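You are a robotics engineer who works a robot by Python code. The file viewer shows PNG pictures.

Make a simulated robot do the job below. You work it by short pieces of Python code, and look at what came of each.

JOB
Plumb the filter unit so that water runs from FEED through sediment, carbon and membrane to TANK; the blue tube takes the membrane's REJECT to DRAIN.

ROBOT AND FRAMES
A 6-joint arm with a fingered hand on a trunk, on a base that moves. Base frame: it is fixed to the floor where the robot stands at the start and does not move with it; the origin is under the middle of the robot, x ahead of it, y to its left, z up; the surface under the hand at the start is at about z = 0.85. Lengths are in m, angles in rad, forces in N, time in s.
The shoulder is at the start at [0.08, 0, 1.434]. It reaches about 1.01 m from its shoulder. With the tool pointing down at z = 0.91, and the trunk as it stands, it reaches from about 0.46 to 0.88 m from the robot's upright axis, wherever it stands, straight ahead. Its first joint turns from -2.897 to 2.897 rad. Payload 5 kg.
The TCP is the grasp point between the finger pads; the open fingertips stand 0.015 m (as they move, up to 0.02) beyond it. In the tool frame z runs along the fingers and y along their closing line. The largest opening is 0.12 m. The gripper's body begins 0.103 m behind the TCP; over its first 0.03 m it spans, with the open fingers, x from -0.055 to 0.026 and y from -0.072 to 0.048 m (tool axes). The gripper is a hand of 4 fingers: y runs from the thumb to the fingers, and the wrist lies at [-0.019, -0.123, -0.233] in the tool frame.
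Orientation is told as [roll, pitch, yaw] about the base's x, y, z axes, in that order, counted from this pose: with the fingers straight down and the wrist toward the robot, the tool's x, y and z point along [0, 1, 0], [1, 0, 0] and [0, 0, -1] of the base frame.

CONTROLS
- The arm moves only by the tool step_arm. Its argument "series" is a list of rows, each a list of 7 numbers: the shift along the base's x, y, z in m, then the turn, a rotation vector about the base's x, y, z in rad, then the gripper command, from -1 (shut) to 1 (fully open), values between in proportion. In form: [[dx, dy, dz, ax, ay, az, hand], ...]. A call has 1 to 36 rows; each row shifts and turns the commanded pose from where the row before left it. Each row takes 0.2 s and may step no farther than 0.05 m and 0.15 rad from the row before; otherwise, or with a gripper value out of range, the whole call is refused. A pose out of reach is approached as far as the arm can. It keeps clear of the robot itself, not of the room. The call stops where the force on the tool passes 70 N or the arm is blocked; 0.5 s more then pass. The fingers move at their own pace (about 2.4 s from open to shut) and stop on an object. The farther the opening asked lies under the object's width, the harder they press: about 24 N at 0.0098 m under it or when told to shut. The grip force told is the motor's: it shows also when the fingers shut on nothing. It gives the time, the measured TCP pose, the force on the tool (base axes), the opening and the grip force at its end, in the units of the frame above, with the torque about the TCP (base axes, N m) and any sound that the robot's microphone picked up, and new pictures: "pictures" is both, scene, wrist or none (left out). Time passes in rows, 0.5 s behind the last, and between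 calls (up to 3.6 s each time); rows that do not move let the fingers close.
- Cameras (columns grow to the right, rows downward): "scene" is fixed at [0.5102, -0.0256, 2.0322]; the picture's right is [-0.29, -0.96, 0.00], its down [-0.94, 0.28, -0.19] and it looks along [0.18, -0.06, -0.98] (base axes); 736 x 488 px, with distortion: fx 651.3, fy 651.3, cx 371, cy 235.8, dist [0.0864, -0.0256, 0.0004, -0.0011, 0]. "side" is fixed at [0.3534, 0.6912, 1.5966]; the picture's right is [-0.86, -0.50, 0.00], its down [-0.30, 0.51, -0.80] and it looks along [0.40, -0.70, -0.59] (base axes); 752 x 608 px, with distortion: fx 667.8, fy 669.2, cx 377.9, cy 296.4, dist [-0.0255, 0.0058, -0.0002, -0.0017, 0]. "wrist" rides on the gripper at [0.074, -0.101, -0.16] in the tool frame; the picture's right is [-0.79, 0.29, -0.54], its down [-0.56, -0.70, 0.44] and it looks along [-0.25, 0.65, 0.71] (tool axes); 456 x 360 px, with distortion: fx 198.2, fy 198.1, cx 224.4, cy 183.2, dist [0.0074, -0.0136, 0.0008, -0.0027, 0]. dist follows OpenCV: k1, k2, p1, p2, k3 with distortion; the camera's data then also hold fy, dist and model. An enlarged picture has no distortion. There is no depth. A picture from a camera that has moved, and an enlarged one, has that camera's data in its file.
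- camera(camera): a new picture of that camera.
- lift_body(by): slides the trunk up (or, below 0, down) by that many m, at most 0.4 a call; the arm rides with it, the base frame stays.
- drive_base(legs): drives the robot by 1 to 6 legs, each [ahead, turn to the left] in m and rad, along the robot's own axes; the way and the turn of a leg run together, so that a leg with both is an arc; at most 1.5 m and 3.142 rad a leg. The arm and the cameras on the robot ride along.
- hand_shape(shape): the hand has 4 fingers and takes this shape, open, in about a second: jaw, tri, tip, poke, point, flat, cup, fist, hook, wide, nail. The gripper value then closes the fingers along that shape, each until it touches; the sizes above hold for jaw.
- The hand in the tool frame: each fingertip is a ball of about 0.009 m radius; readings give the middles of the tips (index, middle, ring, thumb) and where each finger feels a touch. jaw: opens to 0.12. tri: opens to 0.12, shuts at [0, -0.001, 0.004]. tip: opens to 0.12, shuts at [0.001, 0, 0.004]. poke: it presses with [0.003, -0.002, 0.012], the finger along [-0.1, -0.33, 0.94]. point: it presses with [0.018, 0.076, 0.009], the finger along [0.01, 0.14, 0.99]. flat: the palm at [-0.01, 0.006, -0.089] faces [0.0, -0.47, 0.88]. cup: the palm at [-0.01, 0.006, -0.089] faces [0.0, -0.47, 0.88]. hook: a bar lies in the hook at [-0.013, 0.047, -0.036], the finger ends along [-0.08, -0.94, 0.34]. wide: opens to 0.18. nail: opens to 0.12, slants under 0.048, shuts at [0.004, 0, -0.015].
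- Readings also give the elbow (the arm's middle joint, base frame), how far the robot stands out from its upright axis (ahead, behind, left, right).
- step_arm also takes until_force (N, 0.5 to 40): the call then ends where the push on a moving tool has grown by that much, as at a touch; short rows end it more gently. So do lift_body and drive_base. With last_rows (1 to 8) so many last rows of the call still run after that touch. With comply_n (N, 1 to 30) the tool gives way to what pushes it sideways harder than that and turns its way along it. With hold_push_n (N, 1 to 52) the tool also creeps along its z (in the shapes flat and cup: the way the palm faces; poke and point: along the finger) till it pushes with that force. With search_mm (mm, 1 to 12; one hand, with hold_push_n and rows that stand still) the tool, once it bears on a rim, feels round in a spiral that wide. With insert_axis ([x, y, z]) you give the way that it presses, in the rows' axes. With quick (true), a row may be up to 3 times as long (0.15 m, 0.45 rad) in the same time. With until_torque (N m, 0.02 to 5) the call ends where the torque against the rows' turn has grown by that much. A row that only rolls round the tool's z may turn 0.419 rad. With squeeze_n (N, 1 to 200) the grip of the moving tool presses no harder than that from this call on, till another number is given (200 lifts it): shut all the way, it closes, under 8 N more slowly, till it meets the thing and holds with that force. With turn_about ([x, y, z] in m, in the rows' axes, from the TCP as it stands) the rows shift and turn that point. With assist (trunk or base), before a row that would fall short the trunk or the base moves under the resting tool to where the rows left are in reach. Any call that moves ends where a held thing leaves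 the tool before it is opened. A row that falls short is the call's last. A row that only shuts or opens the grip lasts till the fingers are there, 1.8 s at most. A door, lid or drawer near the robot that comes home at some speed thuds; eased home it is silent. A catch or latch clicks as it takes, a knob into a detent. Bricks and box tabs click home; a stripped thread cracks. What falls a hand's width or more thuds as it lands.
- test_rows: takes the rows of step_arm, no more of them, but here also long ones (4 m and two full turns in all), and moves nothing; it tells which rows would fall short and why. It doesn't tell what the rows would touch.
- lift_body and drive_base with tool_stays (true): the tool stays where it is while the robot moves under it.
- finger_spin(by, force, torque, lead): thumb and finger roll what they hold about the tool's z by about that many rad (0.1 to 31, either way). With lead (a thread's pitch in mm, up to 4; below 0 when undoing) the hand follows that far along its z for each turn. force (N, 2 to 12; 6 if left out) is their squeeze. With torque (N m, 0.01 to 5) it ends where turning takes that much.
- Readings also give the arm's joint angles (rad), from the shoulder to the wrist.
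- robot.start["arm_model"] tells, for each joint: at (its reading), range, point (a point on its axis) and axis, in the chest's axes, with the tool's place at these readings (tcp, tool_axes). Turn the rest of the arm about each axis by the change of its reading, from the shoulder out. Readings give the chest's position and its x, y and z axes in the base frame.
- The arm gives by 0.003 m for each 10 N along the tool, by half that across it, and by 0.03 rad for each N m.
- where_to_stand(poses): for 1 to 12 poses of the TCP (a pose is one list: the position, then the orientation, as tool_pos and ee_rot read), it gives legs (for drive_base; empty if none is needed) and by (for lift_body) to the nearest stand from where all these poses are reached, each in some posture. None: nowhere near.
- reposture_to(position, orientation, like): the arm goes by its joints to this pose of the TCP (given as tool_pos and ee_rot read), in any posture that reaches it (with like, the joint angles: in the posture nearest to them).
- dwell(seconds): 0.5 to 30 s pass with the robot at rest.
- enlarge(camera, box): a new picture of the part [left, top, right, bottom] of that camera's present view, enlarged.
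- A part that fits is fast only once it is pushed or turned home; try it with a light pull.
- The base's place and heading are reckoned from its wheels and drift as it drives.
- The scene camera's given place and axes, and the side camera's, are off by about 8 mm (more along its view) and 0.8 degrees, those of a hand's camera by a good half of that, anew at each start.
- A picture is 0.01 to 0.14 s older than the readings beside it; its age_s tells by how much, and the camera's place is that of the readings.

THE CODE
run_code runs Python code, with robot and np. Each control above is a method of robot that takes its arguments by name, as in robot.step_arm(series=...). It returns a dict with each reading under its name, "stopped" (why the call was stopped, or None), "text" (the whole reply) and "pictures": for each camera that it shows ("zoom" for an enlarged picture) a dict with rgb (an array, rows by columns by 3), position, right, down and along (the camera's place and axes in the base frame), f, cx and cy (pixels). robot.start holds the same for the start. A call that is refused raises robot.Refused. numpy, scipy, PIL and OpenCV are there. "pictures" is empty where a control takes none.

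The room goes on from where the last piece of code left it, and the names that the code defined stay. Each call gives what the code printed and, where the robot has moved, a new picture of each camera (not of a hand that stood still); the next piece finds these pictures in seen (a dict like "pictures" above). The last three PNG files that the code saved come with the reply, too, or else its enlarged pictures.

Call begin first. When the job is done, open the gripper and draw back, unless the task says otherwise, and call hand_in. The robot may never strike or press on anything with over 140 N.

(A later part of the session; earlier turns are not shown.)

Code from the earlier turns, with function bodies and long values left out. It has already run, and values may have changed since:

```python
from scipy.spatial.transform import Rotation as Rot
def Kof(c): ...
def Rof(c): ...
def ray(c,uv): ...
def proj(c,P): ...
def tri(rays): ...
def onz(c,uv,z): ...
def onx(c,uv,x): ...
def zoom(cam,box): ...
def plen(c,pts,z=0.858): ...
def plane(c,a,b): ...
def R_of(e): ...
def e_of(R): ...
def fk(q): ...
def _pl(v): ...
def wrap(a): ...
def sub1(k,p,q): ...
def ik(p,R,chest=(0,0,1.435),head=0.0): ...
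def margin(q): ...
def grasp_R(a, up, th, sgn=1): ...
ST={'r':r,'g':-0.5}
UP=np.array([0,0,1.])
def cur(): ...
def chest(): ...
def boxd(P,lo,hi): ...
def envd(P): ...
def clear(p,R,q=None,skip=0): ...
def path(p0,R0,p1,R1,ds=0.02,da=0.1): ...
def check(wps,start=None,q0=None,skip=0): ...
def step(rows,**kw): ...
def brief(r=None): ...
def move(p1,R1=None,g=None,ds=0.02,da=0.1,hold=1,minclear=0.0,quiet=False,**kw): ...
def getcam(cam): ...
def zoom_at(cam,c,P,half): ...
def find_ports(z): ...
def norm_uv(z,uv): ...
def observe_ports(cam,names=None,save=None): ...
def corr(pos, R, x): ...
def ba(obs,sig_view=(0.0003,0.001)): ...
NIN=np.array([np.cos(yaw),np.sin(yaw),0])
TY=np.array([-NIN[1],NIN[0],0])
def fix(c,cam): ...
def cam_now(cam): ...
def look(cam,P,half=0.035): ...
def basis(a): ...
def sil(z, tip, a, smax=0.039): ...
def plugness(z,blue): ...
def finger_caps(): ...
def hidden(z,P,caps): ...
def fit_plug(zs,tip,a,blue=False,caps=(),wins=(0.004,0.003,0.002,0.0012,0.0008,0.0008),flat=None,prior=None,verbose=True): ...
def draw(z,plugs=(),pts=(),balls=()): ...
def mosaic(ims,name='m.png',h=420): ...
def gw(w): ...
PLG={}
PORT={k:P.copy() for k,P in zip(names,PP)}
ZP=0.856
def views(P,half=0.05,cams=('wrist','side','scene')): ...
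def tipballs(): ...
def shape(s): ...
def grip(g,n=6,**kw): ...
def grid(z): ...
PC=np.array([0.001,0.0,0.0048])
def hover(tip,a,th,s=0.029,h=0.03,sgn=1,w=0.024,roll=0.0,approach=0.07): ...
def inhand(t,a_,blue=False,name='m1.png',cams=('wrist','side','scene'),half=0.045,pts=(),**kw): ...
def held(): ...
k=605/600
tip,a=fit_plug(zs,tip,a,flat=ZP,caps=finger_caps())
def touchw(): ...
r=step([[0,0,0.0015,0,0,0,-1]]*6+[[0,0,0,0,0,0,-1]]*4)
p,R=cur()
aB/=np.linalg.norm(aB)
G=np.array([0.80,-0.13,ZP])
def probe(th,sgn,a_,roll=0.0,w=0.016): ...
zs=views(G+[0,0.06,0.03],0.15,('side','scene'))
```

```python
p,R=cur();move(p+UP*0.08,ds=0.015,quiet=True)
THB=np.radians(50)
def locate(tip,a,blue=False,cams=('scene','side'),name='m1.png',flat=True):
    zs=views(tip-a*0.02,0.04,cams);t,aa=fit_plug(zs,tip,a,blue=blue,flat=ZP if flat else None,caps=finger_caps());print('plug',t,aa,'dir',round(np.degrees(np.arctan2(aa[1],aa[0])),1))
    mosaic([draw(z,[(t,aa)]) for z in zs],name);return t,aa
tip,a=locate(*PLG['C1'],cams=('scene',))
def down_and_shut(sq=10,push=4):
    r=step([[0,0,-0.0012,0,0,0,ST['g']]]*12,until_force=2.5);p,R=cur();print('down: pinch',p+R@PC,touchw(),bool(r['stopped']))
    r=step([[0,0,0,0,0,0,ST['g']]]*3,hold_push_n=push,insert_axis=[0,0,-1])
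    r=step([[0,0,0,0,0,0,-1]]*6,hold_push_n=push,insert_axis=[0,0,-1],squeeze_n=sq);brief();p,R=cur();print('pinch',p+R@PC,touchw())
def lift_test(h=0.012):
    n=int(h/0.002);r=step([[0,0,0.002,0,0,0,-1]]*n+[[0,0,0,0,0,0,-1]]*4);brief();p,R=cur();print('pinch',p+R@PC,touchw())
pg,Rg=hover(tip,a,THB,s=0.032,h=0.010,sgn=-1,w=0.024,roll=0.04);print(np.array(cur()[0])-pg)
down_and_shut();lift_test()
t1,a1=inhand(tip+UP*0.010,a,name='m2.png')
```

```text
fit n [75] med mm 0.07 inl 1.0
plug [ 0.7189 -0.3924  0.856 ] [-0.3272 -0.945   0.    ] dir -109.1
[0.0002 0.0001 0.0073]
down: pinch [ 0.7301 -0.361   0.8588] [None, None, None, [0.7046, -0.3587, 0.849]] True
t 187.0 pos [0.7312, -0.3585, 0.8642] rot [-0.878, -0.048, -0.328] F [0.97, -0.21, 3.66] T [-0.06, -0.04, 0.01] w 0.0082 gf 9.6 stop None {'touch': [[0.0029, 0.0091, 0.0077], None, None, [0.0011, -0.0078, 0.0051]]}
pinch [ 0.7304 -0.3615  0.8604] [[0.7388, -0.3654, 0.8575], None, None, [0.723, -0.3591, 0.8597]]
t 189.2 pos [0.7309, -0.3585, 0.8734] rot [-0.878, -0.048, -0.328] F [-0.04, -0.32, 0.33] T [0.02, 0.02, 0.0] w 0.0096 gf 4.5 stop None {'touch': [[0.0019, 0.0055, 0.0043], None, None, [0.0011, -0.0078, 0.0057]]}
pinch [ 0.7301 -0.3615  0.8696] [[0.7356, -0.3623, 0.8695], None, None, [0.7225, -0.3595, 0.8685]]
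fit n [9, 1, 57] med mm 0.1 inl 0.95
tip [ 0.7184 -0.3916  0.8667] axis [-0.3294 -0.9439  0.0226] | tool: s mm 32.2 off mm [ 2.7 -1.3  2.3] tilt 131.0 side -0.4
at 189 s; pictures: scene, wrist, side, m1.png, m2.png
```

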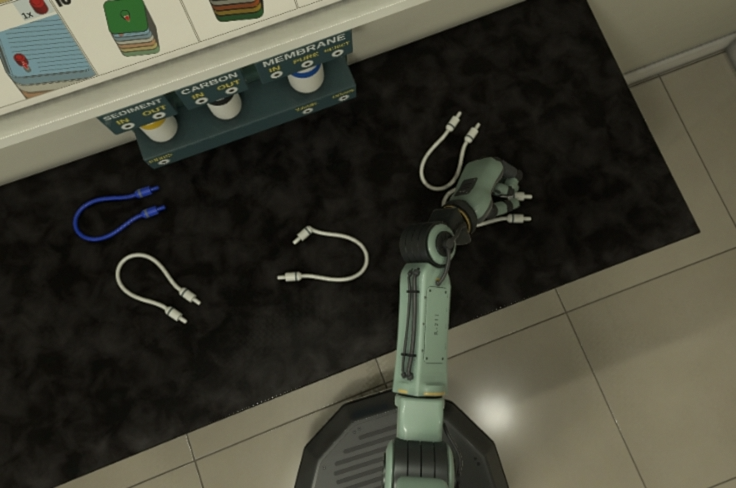

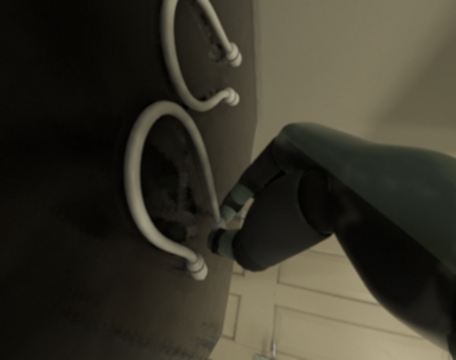

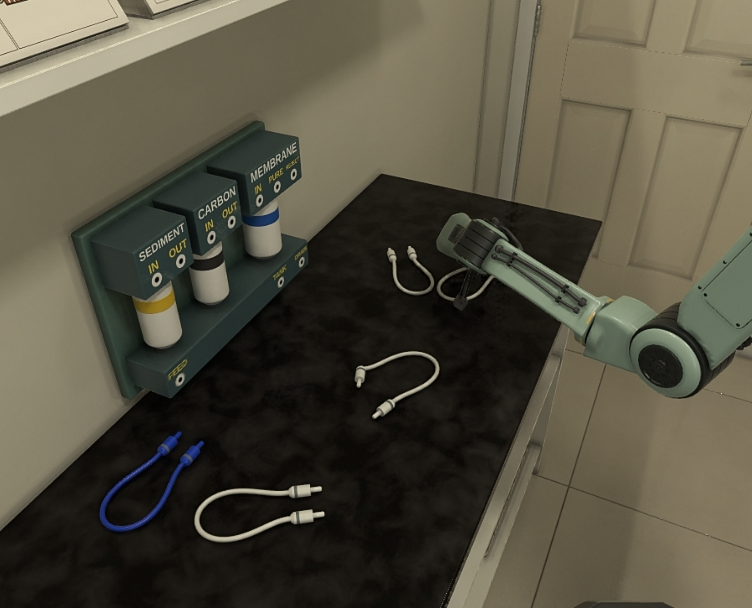

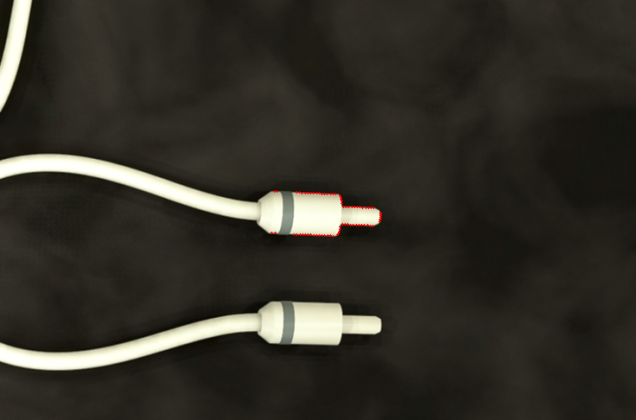

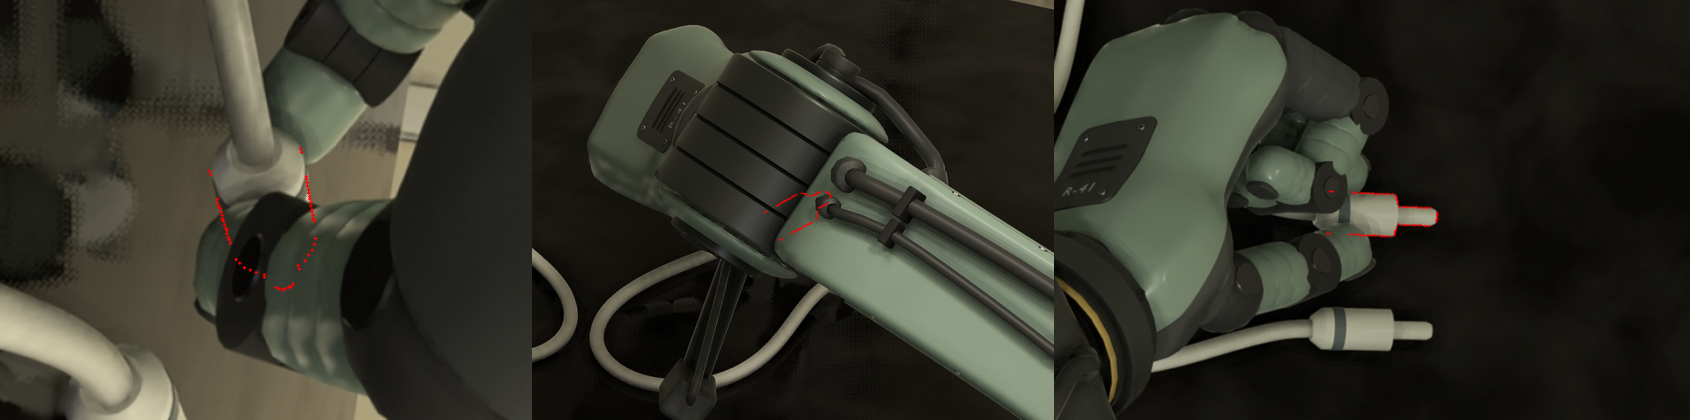

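```python
r=robot.dwell(seconds=3);ST['r']=r;brief();print(r['fingertips'])
t1,a1=inhand(*held(),cams=('wrist','scene'),name='m1.png',prior=(0.003,0.1))
lift_test(0.04);print(ST['r']['fingertips'])
t1,a1=inhand(*held(),cams=('wrist','scene'),name='m2.png',prior=(0.003,0.1))
```

```text
t 192.2 pos [0.7309, -0.3585, 0.8734] rot [-0.878, -0.048, -0.328] F [0.16, 0.2, -0.25] T [-0.01, 0.0, 0.01] w 0.0096 gf 5.0 stop None {'touch': [[0.0012, 0.0064, 0.0051], None, None, [0.0011, -0.0074, 0.0052]]}
[[0.0017, 0.0132, 0.0049], [-0.0115, -0.0033, -0.0674], [-0.0327, -0.0069, -0.0763], [0.0005, -0.0161, 0.0028]]
fit n [9, 57] med mm 0.11 inl 0.95
tip [ 0.7184 -0.3916  0.8665] axis [-0.3291 -0.9442  0.0161] | tool: s mm 32.2 off mm [ 2.7 -1.3  2.3] tilt 130.6 side -0.4
t 197.1 pos [0.7313, -0.3589, 0.9131] rot [-0.878, -0.048, -0.328] F [0.17, -0.33, -0.35] T [-0.03, 0.01, 0.02] w 0.0096 gf 4.4 stop None {'touch': [[0.002, 0.0061, 0.0053], None, None, [0.0011, -0.0075, 0.005]]}
pinch [ 0.7305 -0.3619  0.9093] [[0.7364, -0.3636, 0.9085], None, None, [0.7234, -0.3595, 0.9087]]
[[0.0017, 0.0132, 0.0049], [-0.0115, -0.0033, -0.0674], [-0.0327, -0.0069, -0.0763], [0.0005, -0.0161, 0.0028]]
fit n [8, 58] med mm 0.09 inl 0.94
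tip [ 0.7186 -0.392   0.9055] axis [-0.3196 -0.9476  0.001 ] | tool: s mm 32.4 off mm [ 2.9 -1.8  2.4] tilt 129.7 side 0.2
at 197 s; pictures: scene, wrist, side, m1.png, m2.png
```

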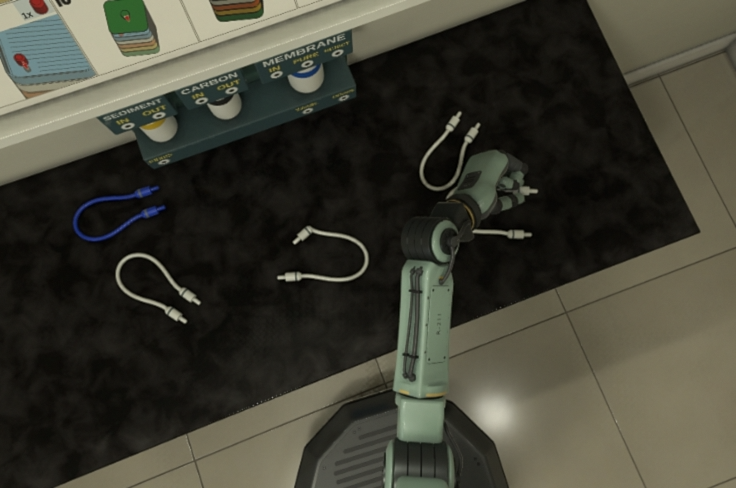

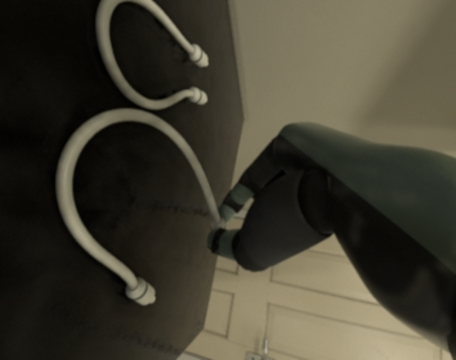

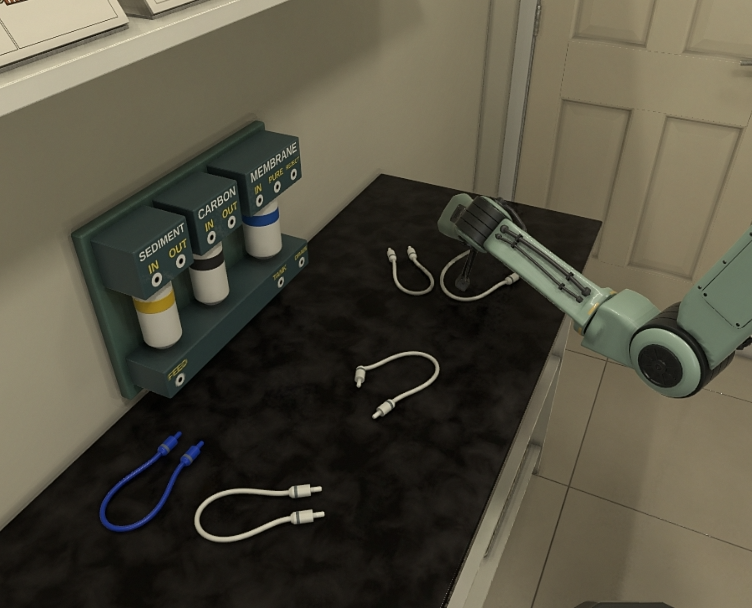

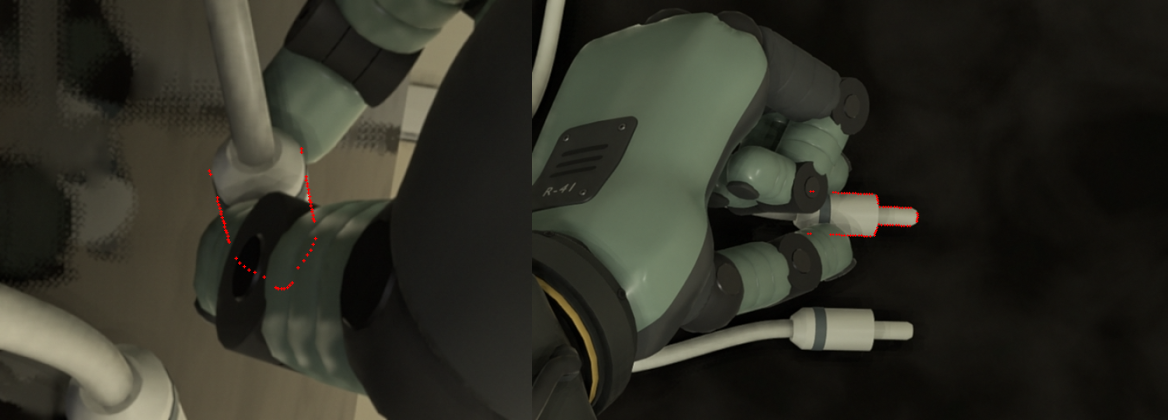

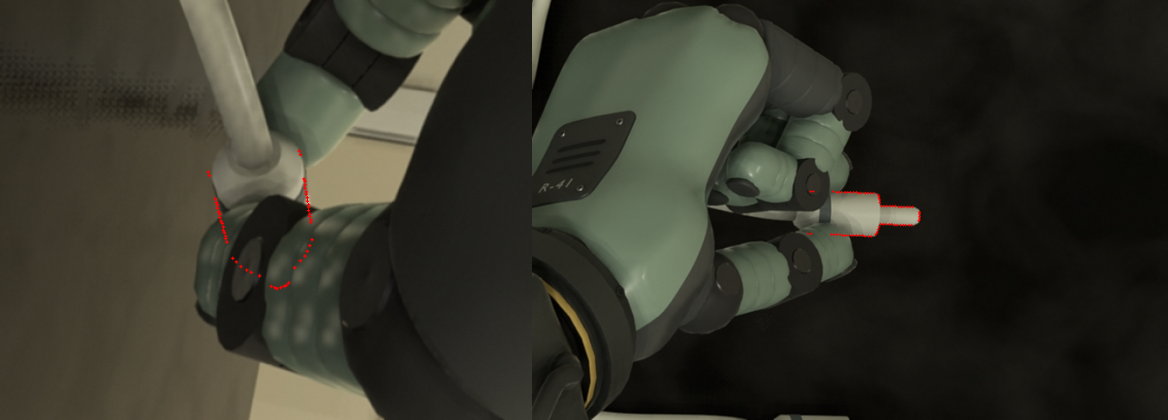

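```python
r=grip(-1,n=5,squeeze_n=9);brief();print(r['fingertips'])
t1,a1=inhand(*held(),cams=('wrist','scene'),name='m1.png',prior=(0.003,0.1))
```

```text
t 198.2 pos [0.7313, -0.3589, 0.9131] rot [-0.878, -0.048, -0.328] F [-0.17, -0.16, 0.05] T [-0.02, -0.01, -0.04] w 0.0076 gf 3.9 stop None {'touch': [[0.0017, 0.0064, 0.0056], None, None, [0.0017, -0.0082, 0.0048]]}
[[0.0018, 0.0127, 0.0066], [-0.0107, -0.0042, -0.0653], [-0.033, -0.0076, -0.0751], [0.0005, -0.0161, 0.0028]]
fit n [7, 57] med mm 0.07 inl 0.95
tip [ 0.7174 -0.3921  0.9053] axis [-0.3558 -0.9345  0.0055] | tool: s mm 32.9 off mm [ 3.2 -1.7  2.6] tilt 130.1 side -2.0
at 198 s; pictures: scene, wrist, side, m1.png
```

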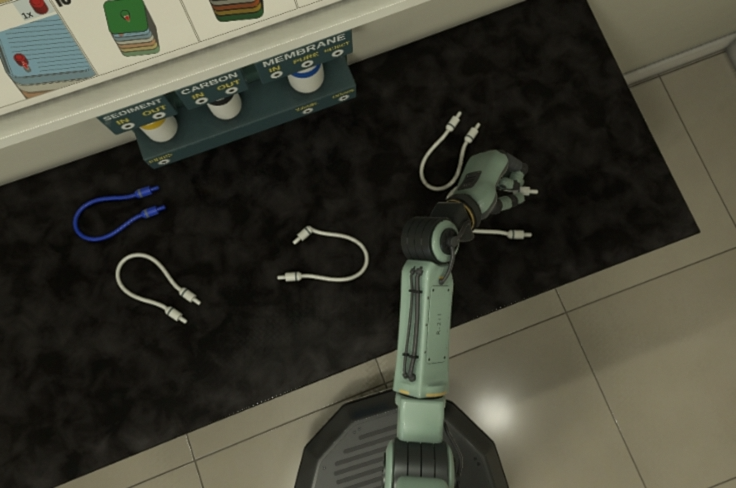

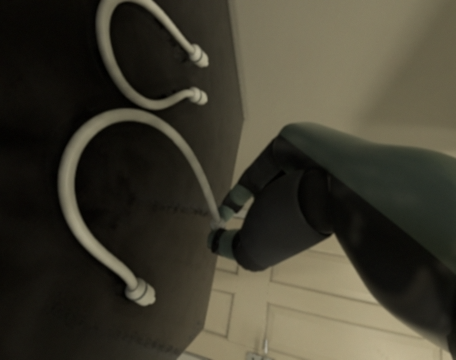

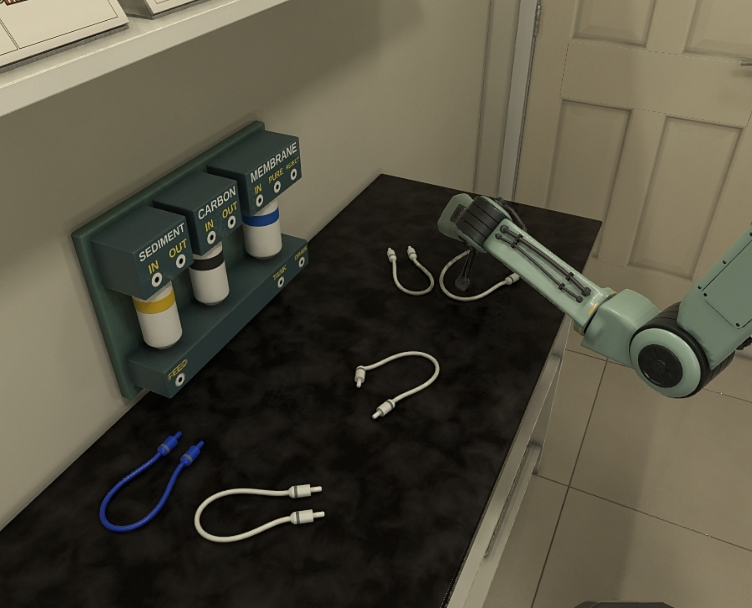

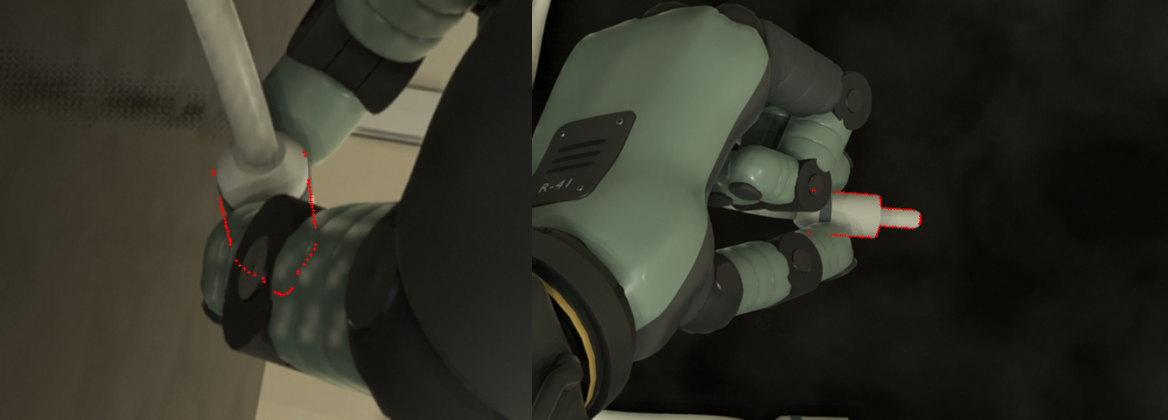

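```python
RB=grasp_R(NIN,UP,THB,-1)
p,R=cur()
wps=[((p[0]-0.02,p[1],1.02),R),((0.72,-0.30,1.16),R),((0.80,-0.05,1.16),grasp_R([0.6,-0.8,0],UP,THB,-1)),((0.88,0.15,1.16),RB)]
print(check(wps))
for P_,R_ in wps:
    r=move(P_,R_,ds=0.008,da=0.05,hold=1)
    if r['stopped']: break
r=robot.dwell(seconds=2);ST['r']=r
t1,a1=inhand(*held(),cams=('wrist','side','scene'),name='m1.png',prior=(0.003,0.1))
zs=views(cur()[0]+[-0.04,0,-0.14],0.2,('side','wrist'));mosaic([z['rgb'] for z in zs],'m2.png',600)
```

```text
{'ok': True, 'margin': 0.31, 'clear': (0.0573, 'fore/shelf'), 'q': array([-0.02,  0.54,  0.  ,  1.84,  0.69, -1.55, -1.64])}
err mm [-0.4  0.5 -1.1] deg [0.07 0.22 0.06] | t 201.6 pos [0.7109, -0.3584, 1.0189] rot [-0.878, -0.044, -0.327] F [0.9, -0.7, -0.1] T [-0.01, 0.0, 0.03] w 0.0071 gf 4.4 stop None {'touch': [[0.0023, 0.0059, 0.0058], None, None, [0.0012, -0.0091, 0.0047]]}
err mm [ 2.4 -1.3  2.5] deg [0.07 0.22 0.06] | t 206.0 pos [0.7224, -0.3013, 1.1625] rot [-0.878, -0.044, -0.327] F [-0.1, -0.4, -0.3] T [-0.02, 0.01, -0.03] w 0.0069 gf 3.8 stop None {'touch': [[0.0023, 0.0058, 0.0065], None, None, [0.0017, -0.0091, 0.0049]]}
err mm [ 0.7  0.1 -1.3] deg [ 0.53  0.11 -0.26] | t 213.5 pos [0.8007, -0.0499, 1.1587] rot [-0.864, -0.004, 0.639] F [-0.3, -0.7, -0.9] T [-0.02, -0.04, -0.03] w 0.0069 gf 4.2 stop None {'touch': [[0.0025, 0.0061, 0.006], None, None, [0.0003, -0.0095, 0.0048]]}
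err mm [-2.  -0.8 -0.5] deg [-0.09 -0.26 -0.1 ] | t 219.6 pos [0.878, 0.1492, 1.1595] rot [-0.877, 0.002, 1.65] F [-0.6, -0.1, -0.4] T [0.0, -0.02, -0.03] w 0.0065 gf 3.8 stop None {'touch': [[0.0011, 0.0047, 0.0058], None, None, [0.0017, -0.0092, 0.005]]}
fit n [12, 34, 40] med mm 0.06 inl 0.92
tip [0.9174 0.1513 1.1563] axis [0.9742 0.1064 0.199 ] | tool: s mm 35.9 off mm [ 4.1 -1.7  5.2] tilt 141.2 side 1.6
at 224 s; pictures: scene, wrist, side, m1.png, m2.png
```

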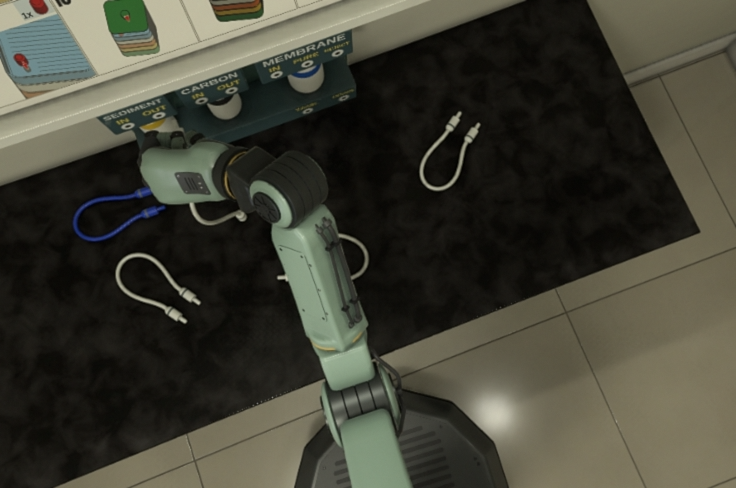

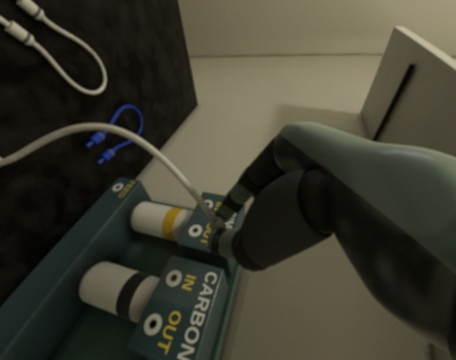

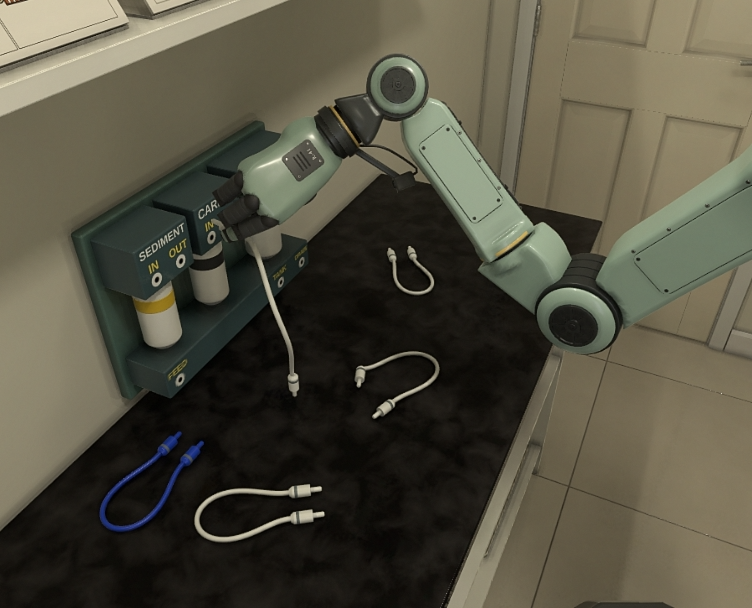

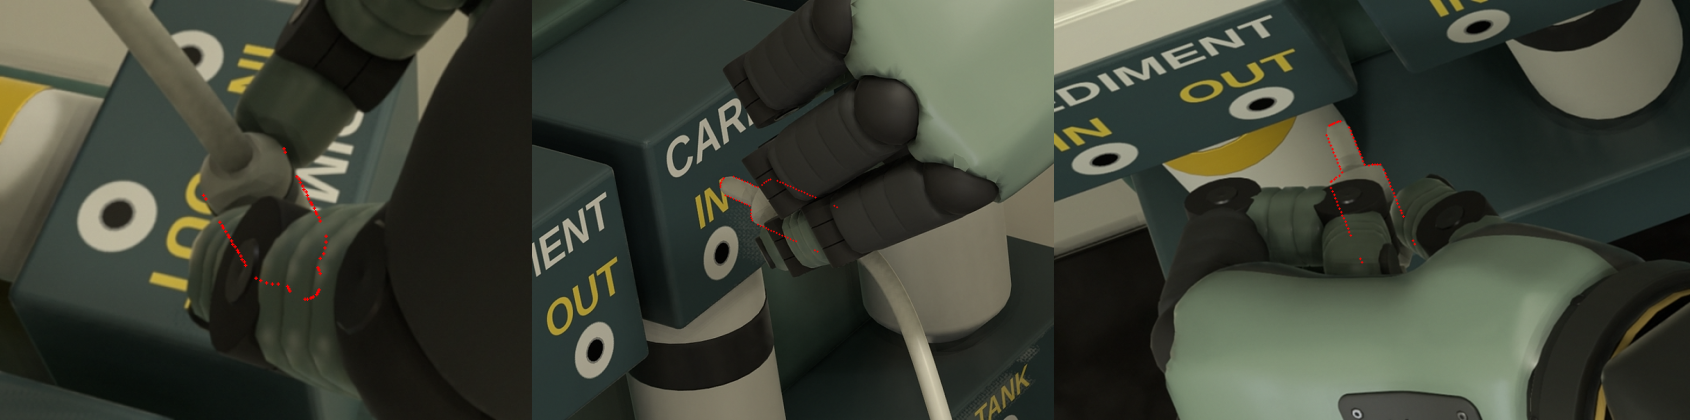

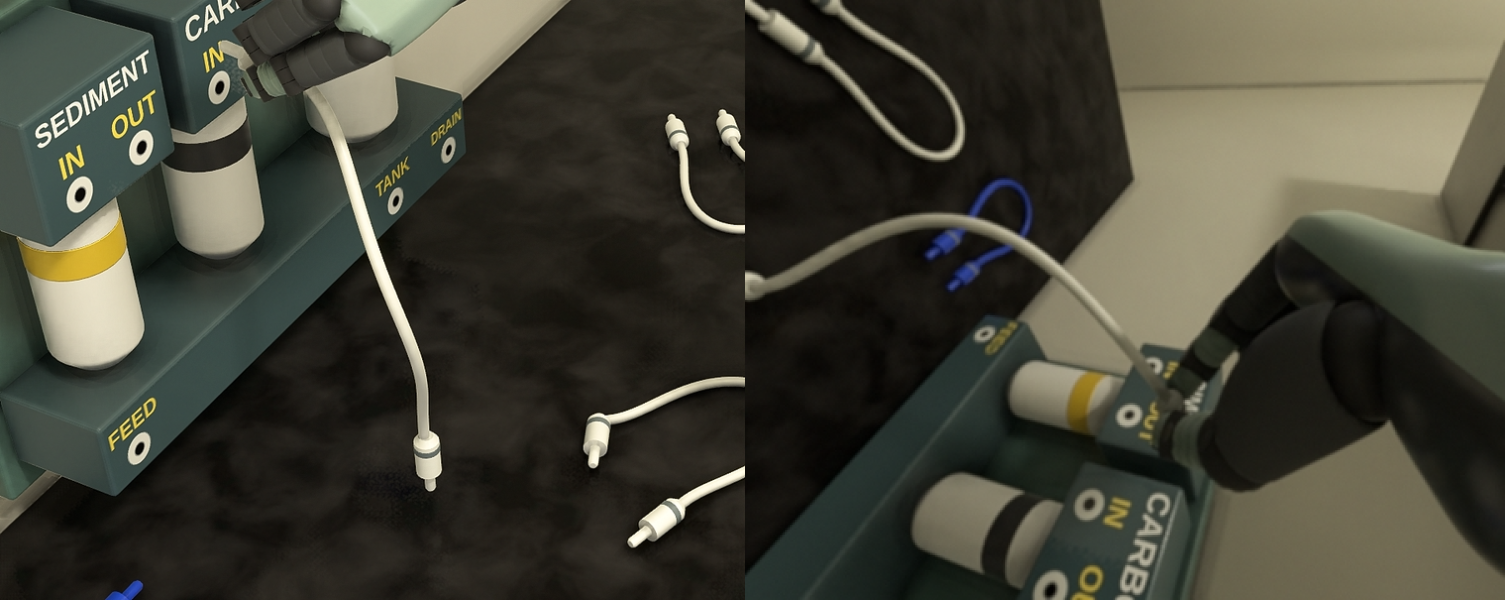

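```python
print(onz(zs[0],(431*k,489*k),0.88),onz(zs[0],(428*k,437*k),0.92))
wps=[((0.878,0.15,1.135),RB),((0.85,0.16,1.06),RB),((0.85,0.19,0.92),RB)]
print(check(wps))
for P_,R_ in wps:
    r=move(P_,R_,ds=0.012,da=0.05,hold=0,quiet=True)
    if r['stopped']: break
brief()
t1,a1=inhand(*held(),cams=('wrist','side','scene'),name='m1.png',prior=(0.003,0.2))
```

```text
[0.8195 0.1401 0.88  ] [0.8194 0.1381 0.92  ]
{'ok': True, 'margin': 0.48, 'clear': (0.0583, 'h0/counter'), 'q': array([-0.11,  0.25,  0.  ,  1.54,  0.74, -1.04, -1.98])}
t 230.8 pos [0.8511, 0.19, 0.9197] rot [-0.874, 0.002, 1.658] F [0.3, 0.3, 0.2] T [0.0, -0.05, 0.03] w 0.0084 gf 4.2 stop None {'touch': [[0.0029, 0.0063, 0.0056], None, None, [0.0023, -0.008, 0.004]]}
fit n [2, 37, 57] med mm 0.07 inl 0.99
tip [0.8895 0.192  0.9156] axis [0.9867 0.0866 0.1376] | tool: s mm 35.0 off mm [ 3.4 -1.3  3.8] tilt 137.8 side 0.0
at 231 s; pictures: scene, wrist, side, m1.png
```

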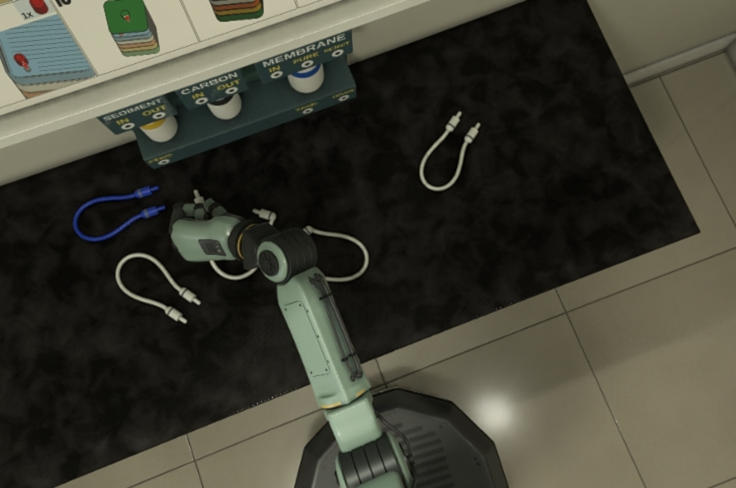

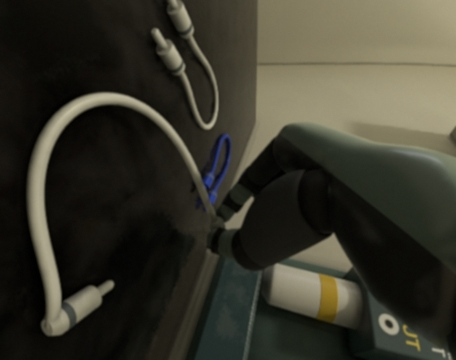

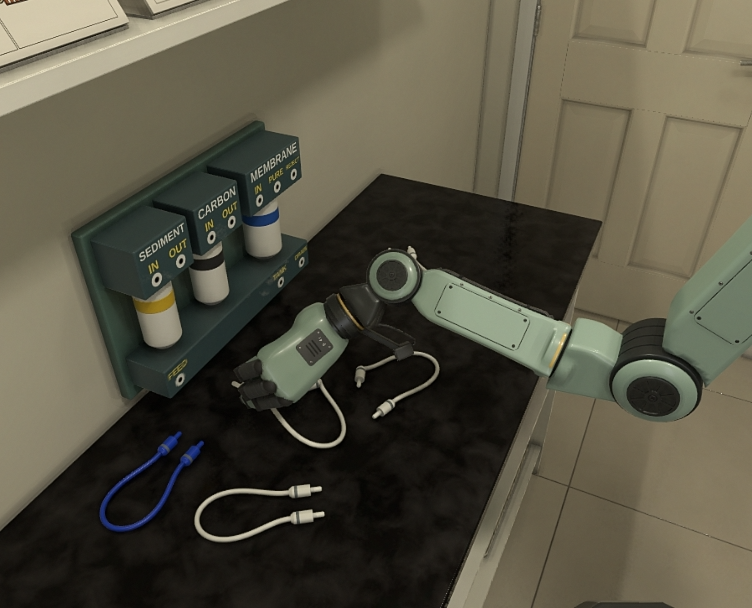

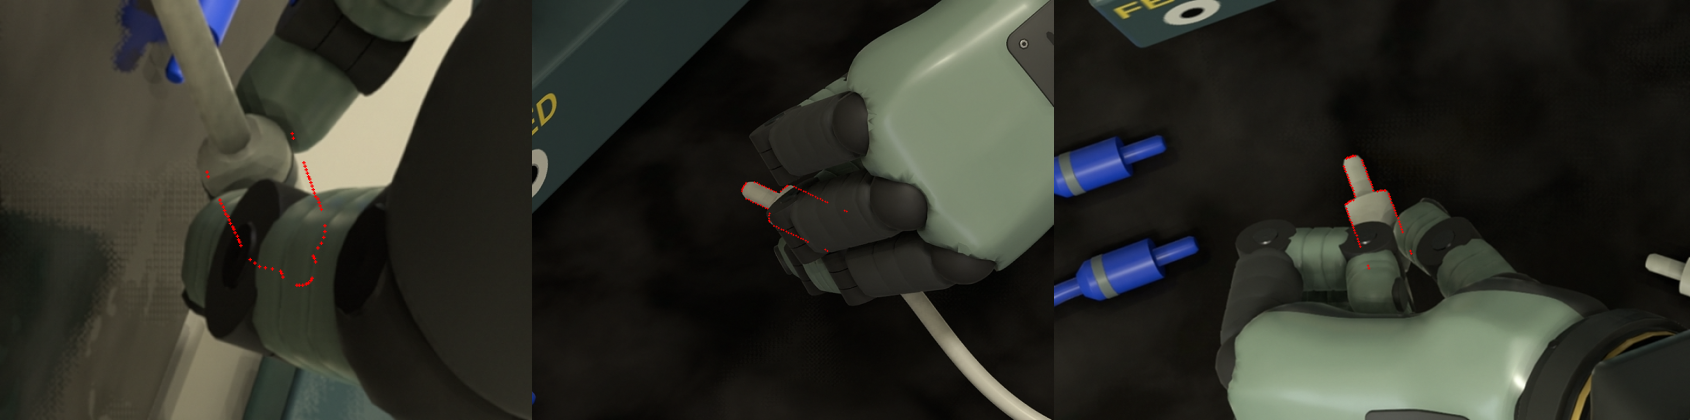

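```python
def rel(t,a_,k):
    d=t-PORT[k];return dict(depth=round(d@NIN*1e3,1),left=round(d@TY*1e3,1),up=round(d[2]*1e3,1),yaw=round(np.degrees(np.arctan2(a_@TY,a_@NIN)),1),pitch=round(np.degrees(np.arcsin(a_[2])),1))
def measure(k,blue=False,name='m1.png',cams=('side','scene'),guess=None,**kw):
    t,a_=guess or held();t,a_=inhand(t,a_,blue=blue,cams=cams,name=name,half=0.03,pts=[PORT[k]],prior=(0.004,0.15),**kw);print({a:float(b) for a,b in rel(t,a_,k).items()});return t,a_
def goto_tip(tgt,axis=None,turn=True,**kw):
    t,a_=held();p,R=cur();axis=NIN if axis is None else axis
    if turn:
        v=np.cross(a_,axis);dR=Rot.from_rotvec(v/ (np.linalg.norm(v)+1e-12)*np.arctan2(np.linalg.norm(v),a_@axis)).as_matrix()
    else: dR=np.eye(3)
    kw.setdefault('ds',0.006);kw.setdefault('da',0.04);kw.setdefault('hold',2)
    return move(tgt+dR@(p-t),dR@R,**kw)
goto_tip(PORT['FEED']-NIN*0.008);measure('FEED')
```

```text
err mm [ 1.5 -1.1  1.5] deg [-0.01 -0.17 -0.38] | t 233.6 pos [0.9087, 0.2273, 0.934] rot [-0.739, 0.002, 1.645] F [-0.29, 0.08, -0.05] T [-0.03, -0.01, 0.0] w 0.0084 gf 4.4 stop None {'touch': [[0.0028, 0.006, 0.0056], None, None, [0.0021, -0.008, 0.0046]]}
fit n [0, 36] med mm 0.05 inl 1.0
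tip [0.945  0.2287 0.9258] axis [0.9961 0.0851 0.023 ] | tool: s mm 33.7 off mm [ 3.1 -1.7  3.6] tilt 139.0 side 0.6
{'depth': -7.8, 'left': -1.5, 'up': 2.7, 'yaw': 0.2, 'pitch': 1.3}
at 234 s; pictures: scene, wrist, side, m1.png
```

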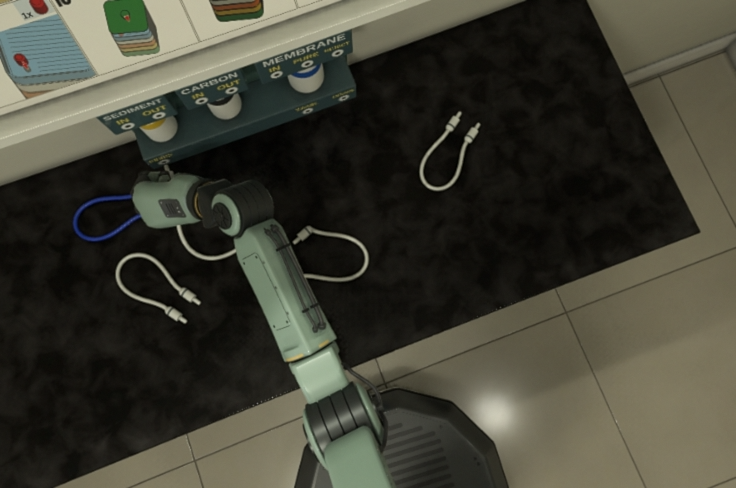

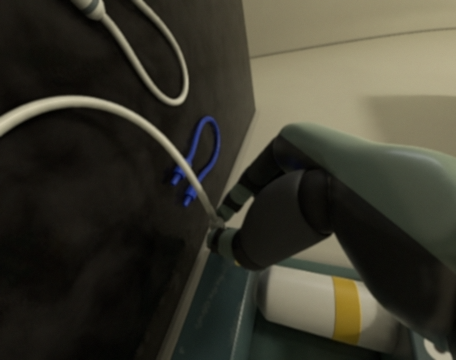

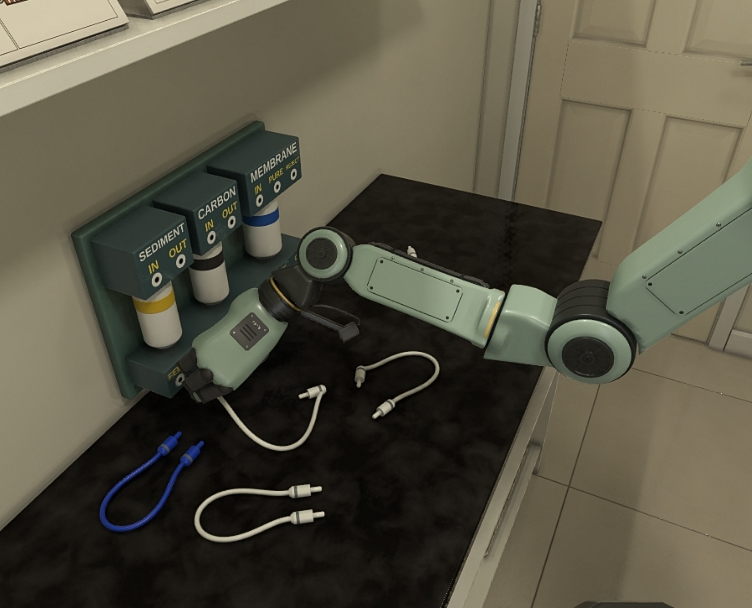

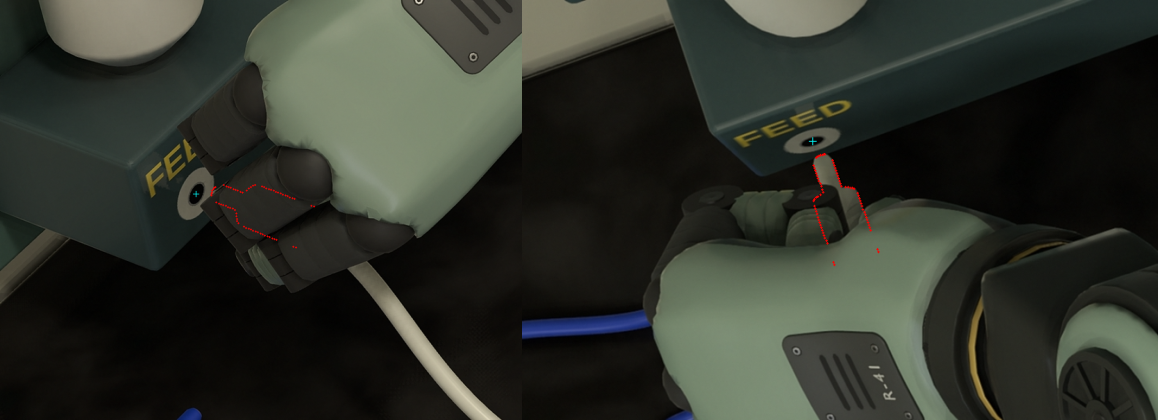

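```python
def rot_about(rv,c,shift=(0,0,0),**kw):
    p,R=cur();dR=Rot.from_rotvec(rv).as_matrix();kw.setdefault('ds',0.006);kw.setdefault('da',0.04);kw.setdefault('hold',2)
    return move(c+dR@(p-c)+np.array(shift),dR@R,**kw)
t,a_=held();rot_about(NIN*0.35-TY*0.07,t,shift=TY*0.0015-UP*0.002);measure('FEED',cams=('side','scene','wrist'))
```

```text
err mm [-1.3 -0.5 -1.9] deg [-0.25  0.11  0.54] | t 235.9 pos [0.907, 0.2258, 0.9276] rot [-0.807, -0.344, 1.666] F [0.05, 0.53, 0.09] T [0.01, 0.01, -0.01] w 0.0085 gf 4.4 stop None {'touch': [[0.0032, 0.0057, 0.0062], None, None, [0.0014, -0.0081, 0.0056]]}
fit n [37, 25, 3] med mm 0.04 inl 0.97
tip [0.9451 0.2302 0.9222] axis [0.9927 0.0841 0.0863] | tool: s mm 35.3 off mm [ 2.8 -1.7  3.2] tilt 138.6 side 1.1
{'depth': -7.6, 'left': 0.0, 'up': -0.9, 'yaw': 0.2, 'pitch': 4.9}
at 236 s; pictures: scene, wrist, side, m1.png
```

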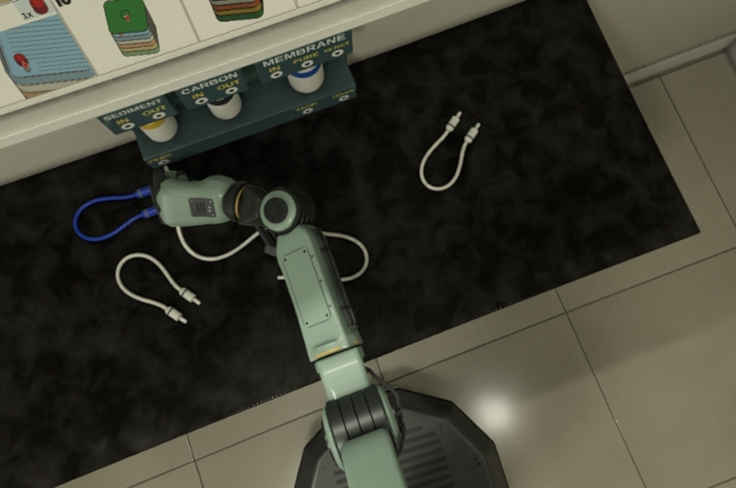

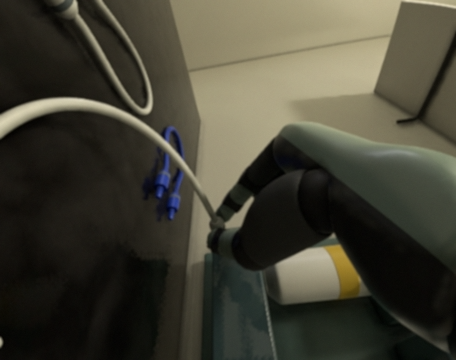

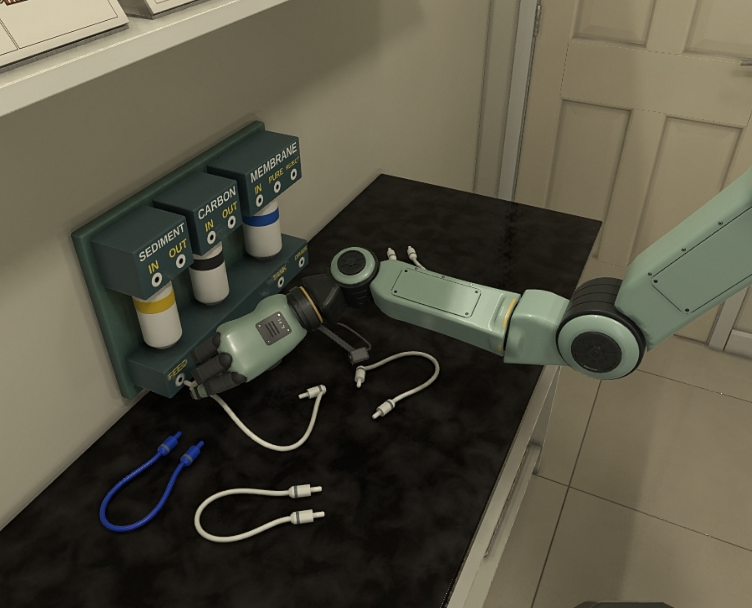

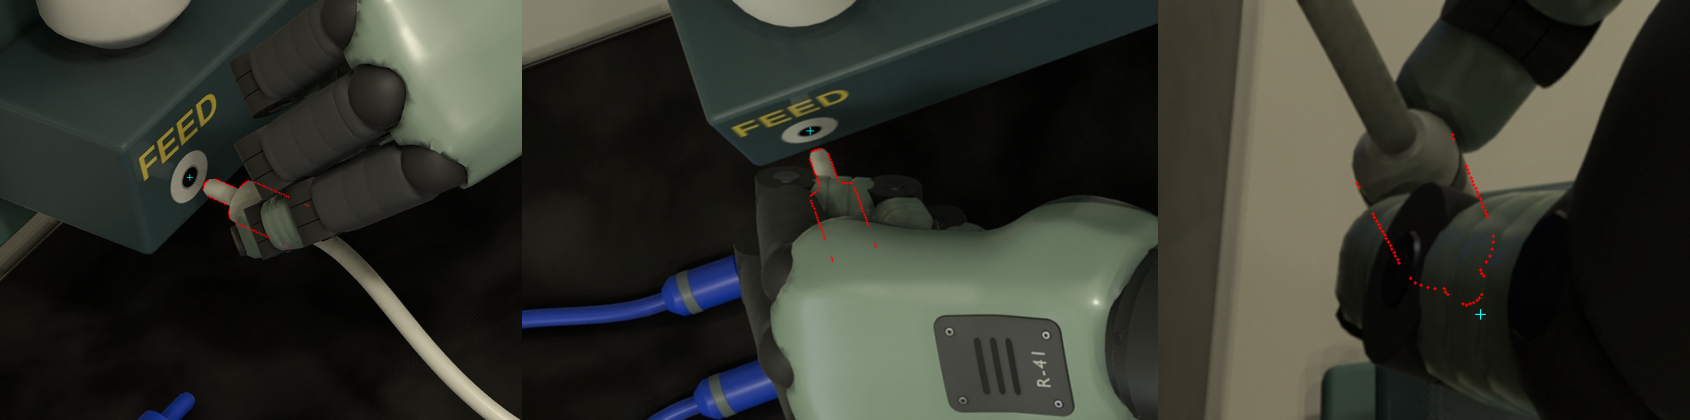

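```python
def nudge(d,n=2,hold=2,rv=(0,0,0),**kw):
    p0,_=cur();r=step([list(np.array(d)/n)+list(np.array(rv)/n)+[ST['g']]]*n+[[0]*6+[ST['g']]]*hold,**kw);p,_=cur()
    print('asked',(np.array([d@NIN,d@TY,d[2]])*1e3).round(1),'got',(np.array([(p-p0)@NIN,(p-p0)@TY,(p-p0)[2]])*1e3).round(1),'F',r.get('mean force',r['wrist_force']),'gf',r['gripper_force'],r['stopped'] or '',r.get('sound',''));return r
nudge(NIN*0.002+UP*0.0009);measure('FEED')
nudge(NIN*0.002);measure('FEED')
```

```text
asked [2.  0.  0.9] got [1.4 1.4 2.3] F [-0.08, 0.03, -0.47] gf 3.5  
fit n [37, 23] med mm 0.06 inl 0.98
tip [0.9472 0.2308 0.9224] axis [0.9932 0.0816 0.0828] | tool: s mm 35.9 off mm [ 3.9 -3.3  4.5] tilt 138.6 side 0.9
{'depth': -5.5, 'left': 0.5, 'up': -0.8, 'yaw': 0.1, 'pitch': 4.7}
asked [2. 0. 0.] got [ 3.4 -0.4 -1.1] F [0.55, 0.04, -0.26] gf 4.1  
fit n [37, 23] med mm 0.06 inl 0.87
tip [0.9499 0.2315 0.9226] axis [0.9912 0.0866 0.0997] | tool: s mm 35.3 off mm [ 3.5 -2.4  4.2] tilt 139.3 side 1.5
{'depth': -2.7, 'left': 0.9, 'up': -0.5, 'yaw': 0.4, 'pitch': 5.7}
at 238 s; pictures: scene, wrist, side, m1.png
```

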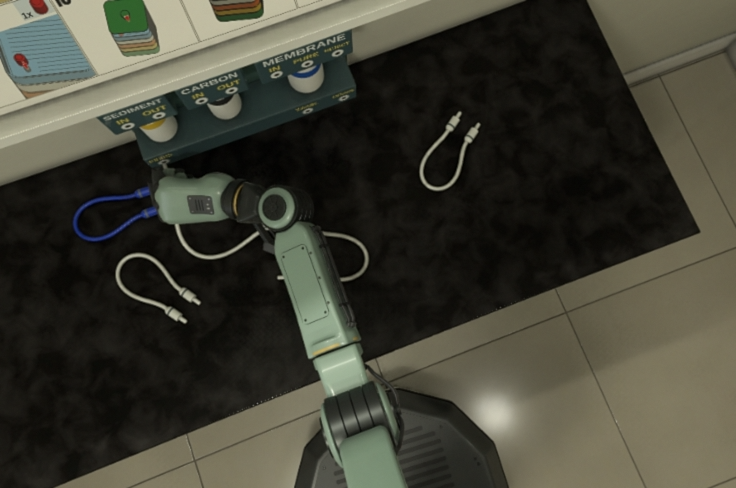

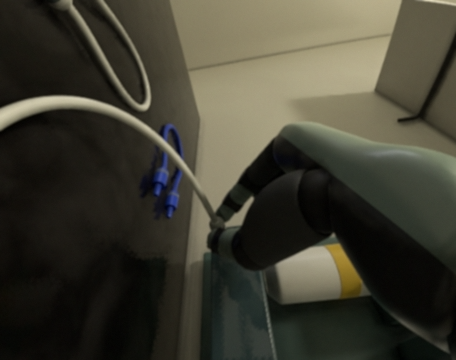

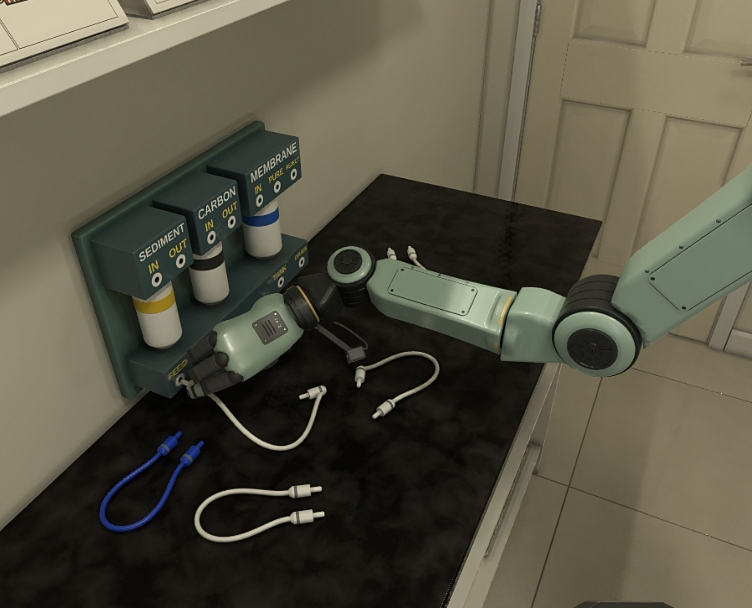

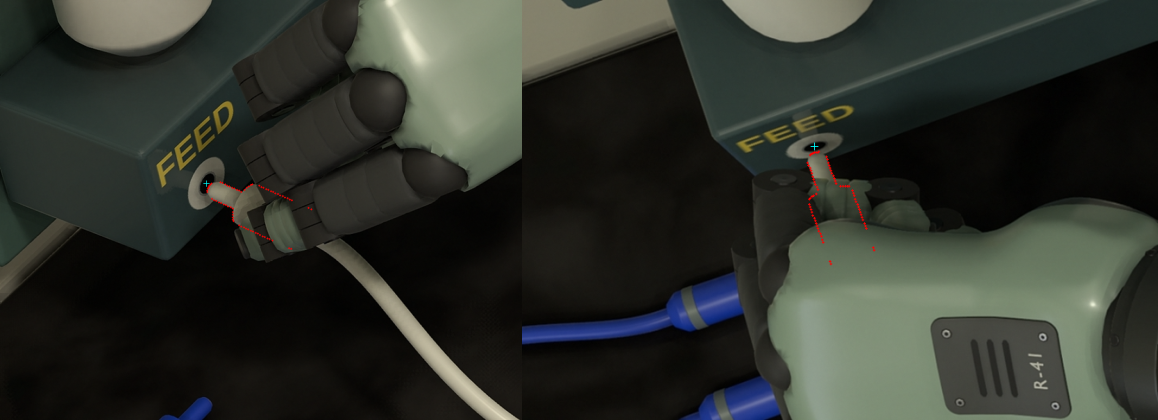

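```python
def correct(k,t,a_,depth,pitch=0.0,turn=True,**kw):
    tgt=PORT[k]+NIN*depth;axis=NIN*np.cos(pitch)+UP*np.sin(pitch);v=np.cross(a_,axis) if turn else np.zeros(3)
    p,R=cur();dR=Rot.from_rotvec(v).as_matrix();d=(tgt-t)+(dR@(p-t)-(p-t))
    n=max(2,int(np.ceil(max(np.linalg.norm(d)/0.004,np.linalg.norm(v)/0.03))))
    nudge(d,n=n,rv=v,**kw);return tgt,(axis if turn else a_)
t,a_=held();g_=correct('FEED',t,a_,-0.002,pitch=np.radians(2));t,a_=measure('FEED',guess=g_)
```

```text
asked [ 1.2 -0.7  3. ] got [-0.  -0.1  2.7] F [-0.03, -0.03, -0.45] gf 4.5  
fit n [36, 16] med mm 0.05 inl 0.94
tip [0.9501 0.2304 0.9233] axis [0.9962 0.0805 0.034 ] | tool: s mm 35.8 off mm [ 3.  -3.   3.6] tilt 139.2 side 1.7
{'depth': -2.6, 'left': -0.2, 'up': 0.2, 'yaw': -0.0, 'pitch': 2.0}
at 239 s; pictures: scene, wrist, side, m1.png
```

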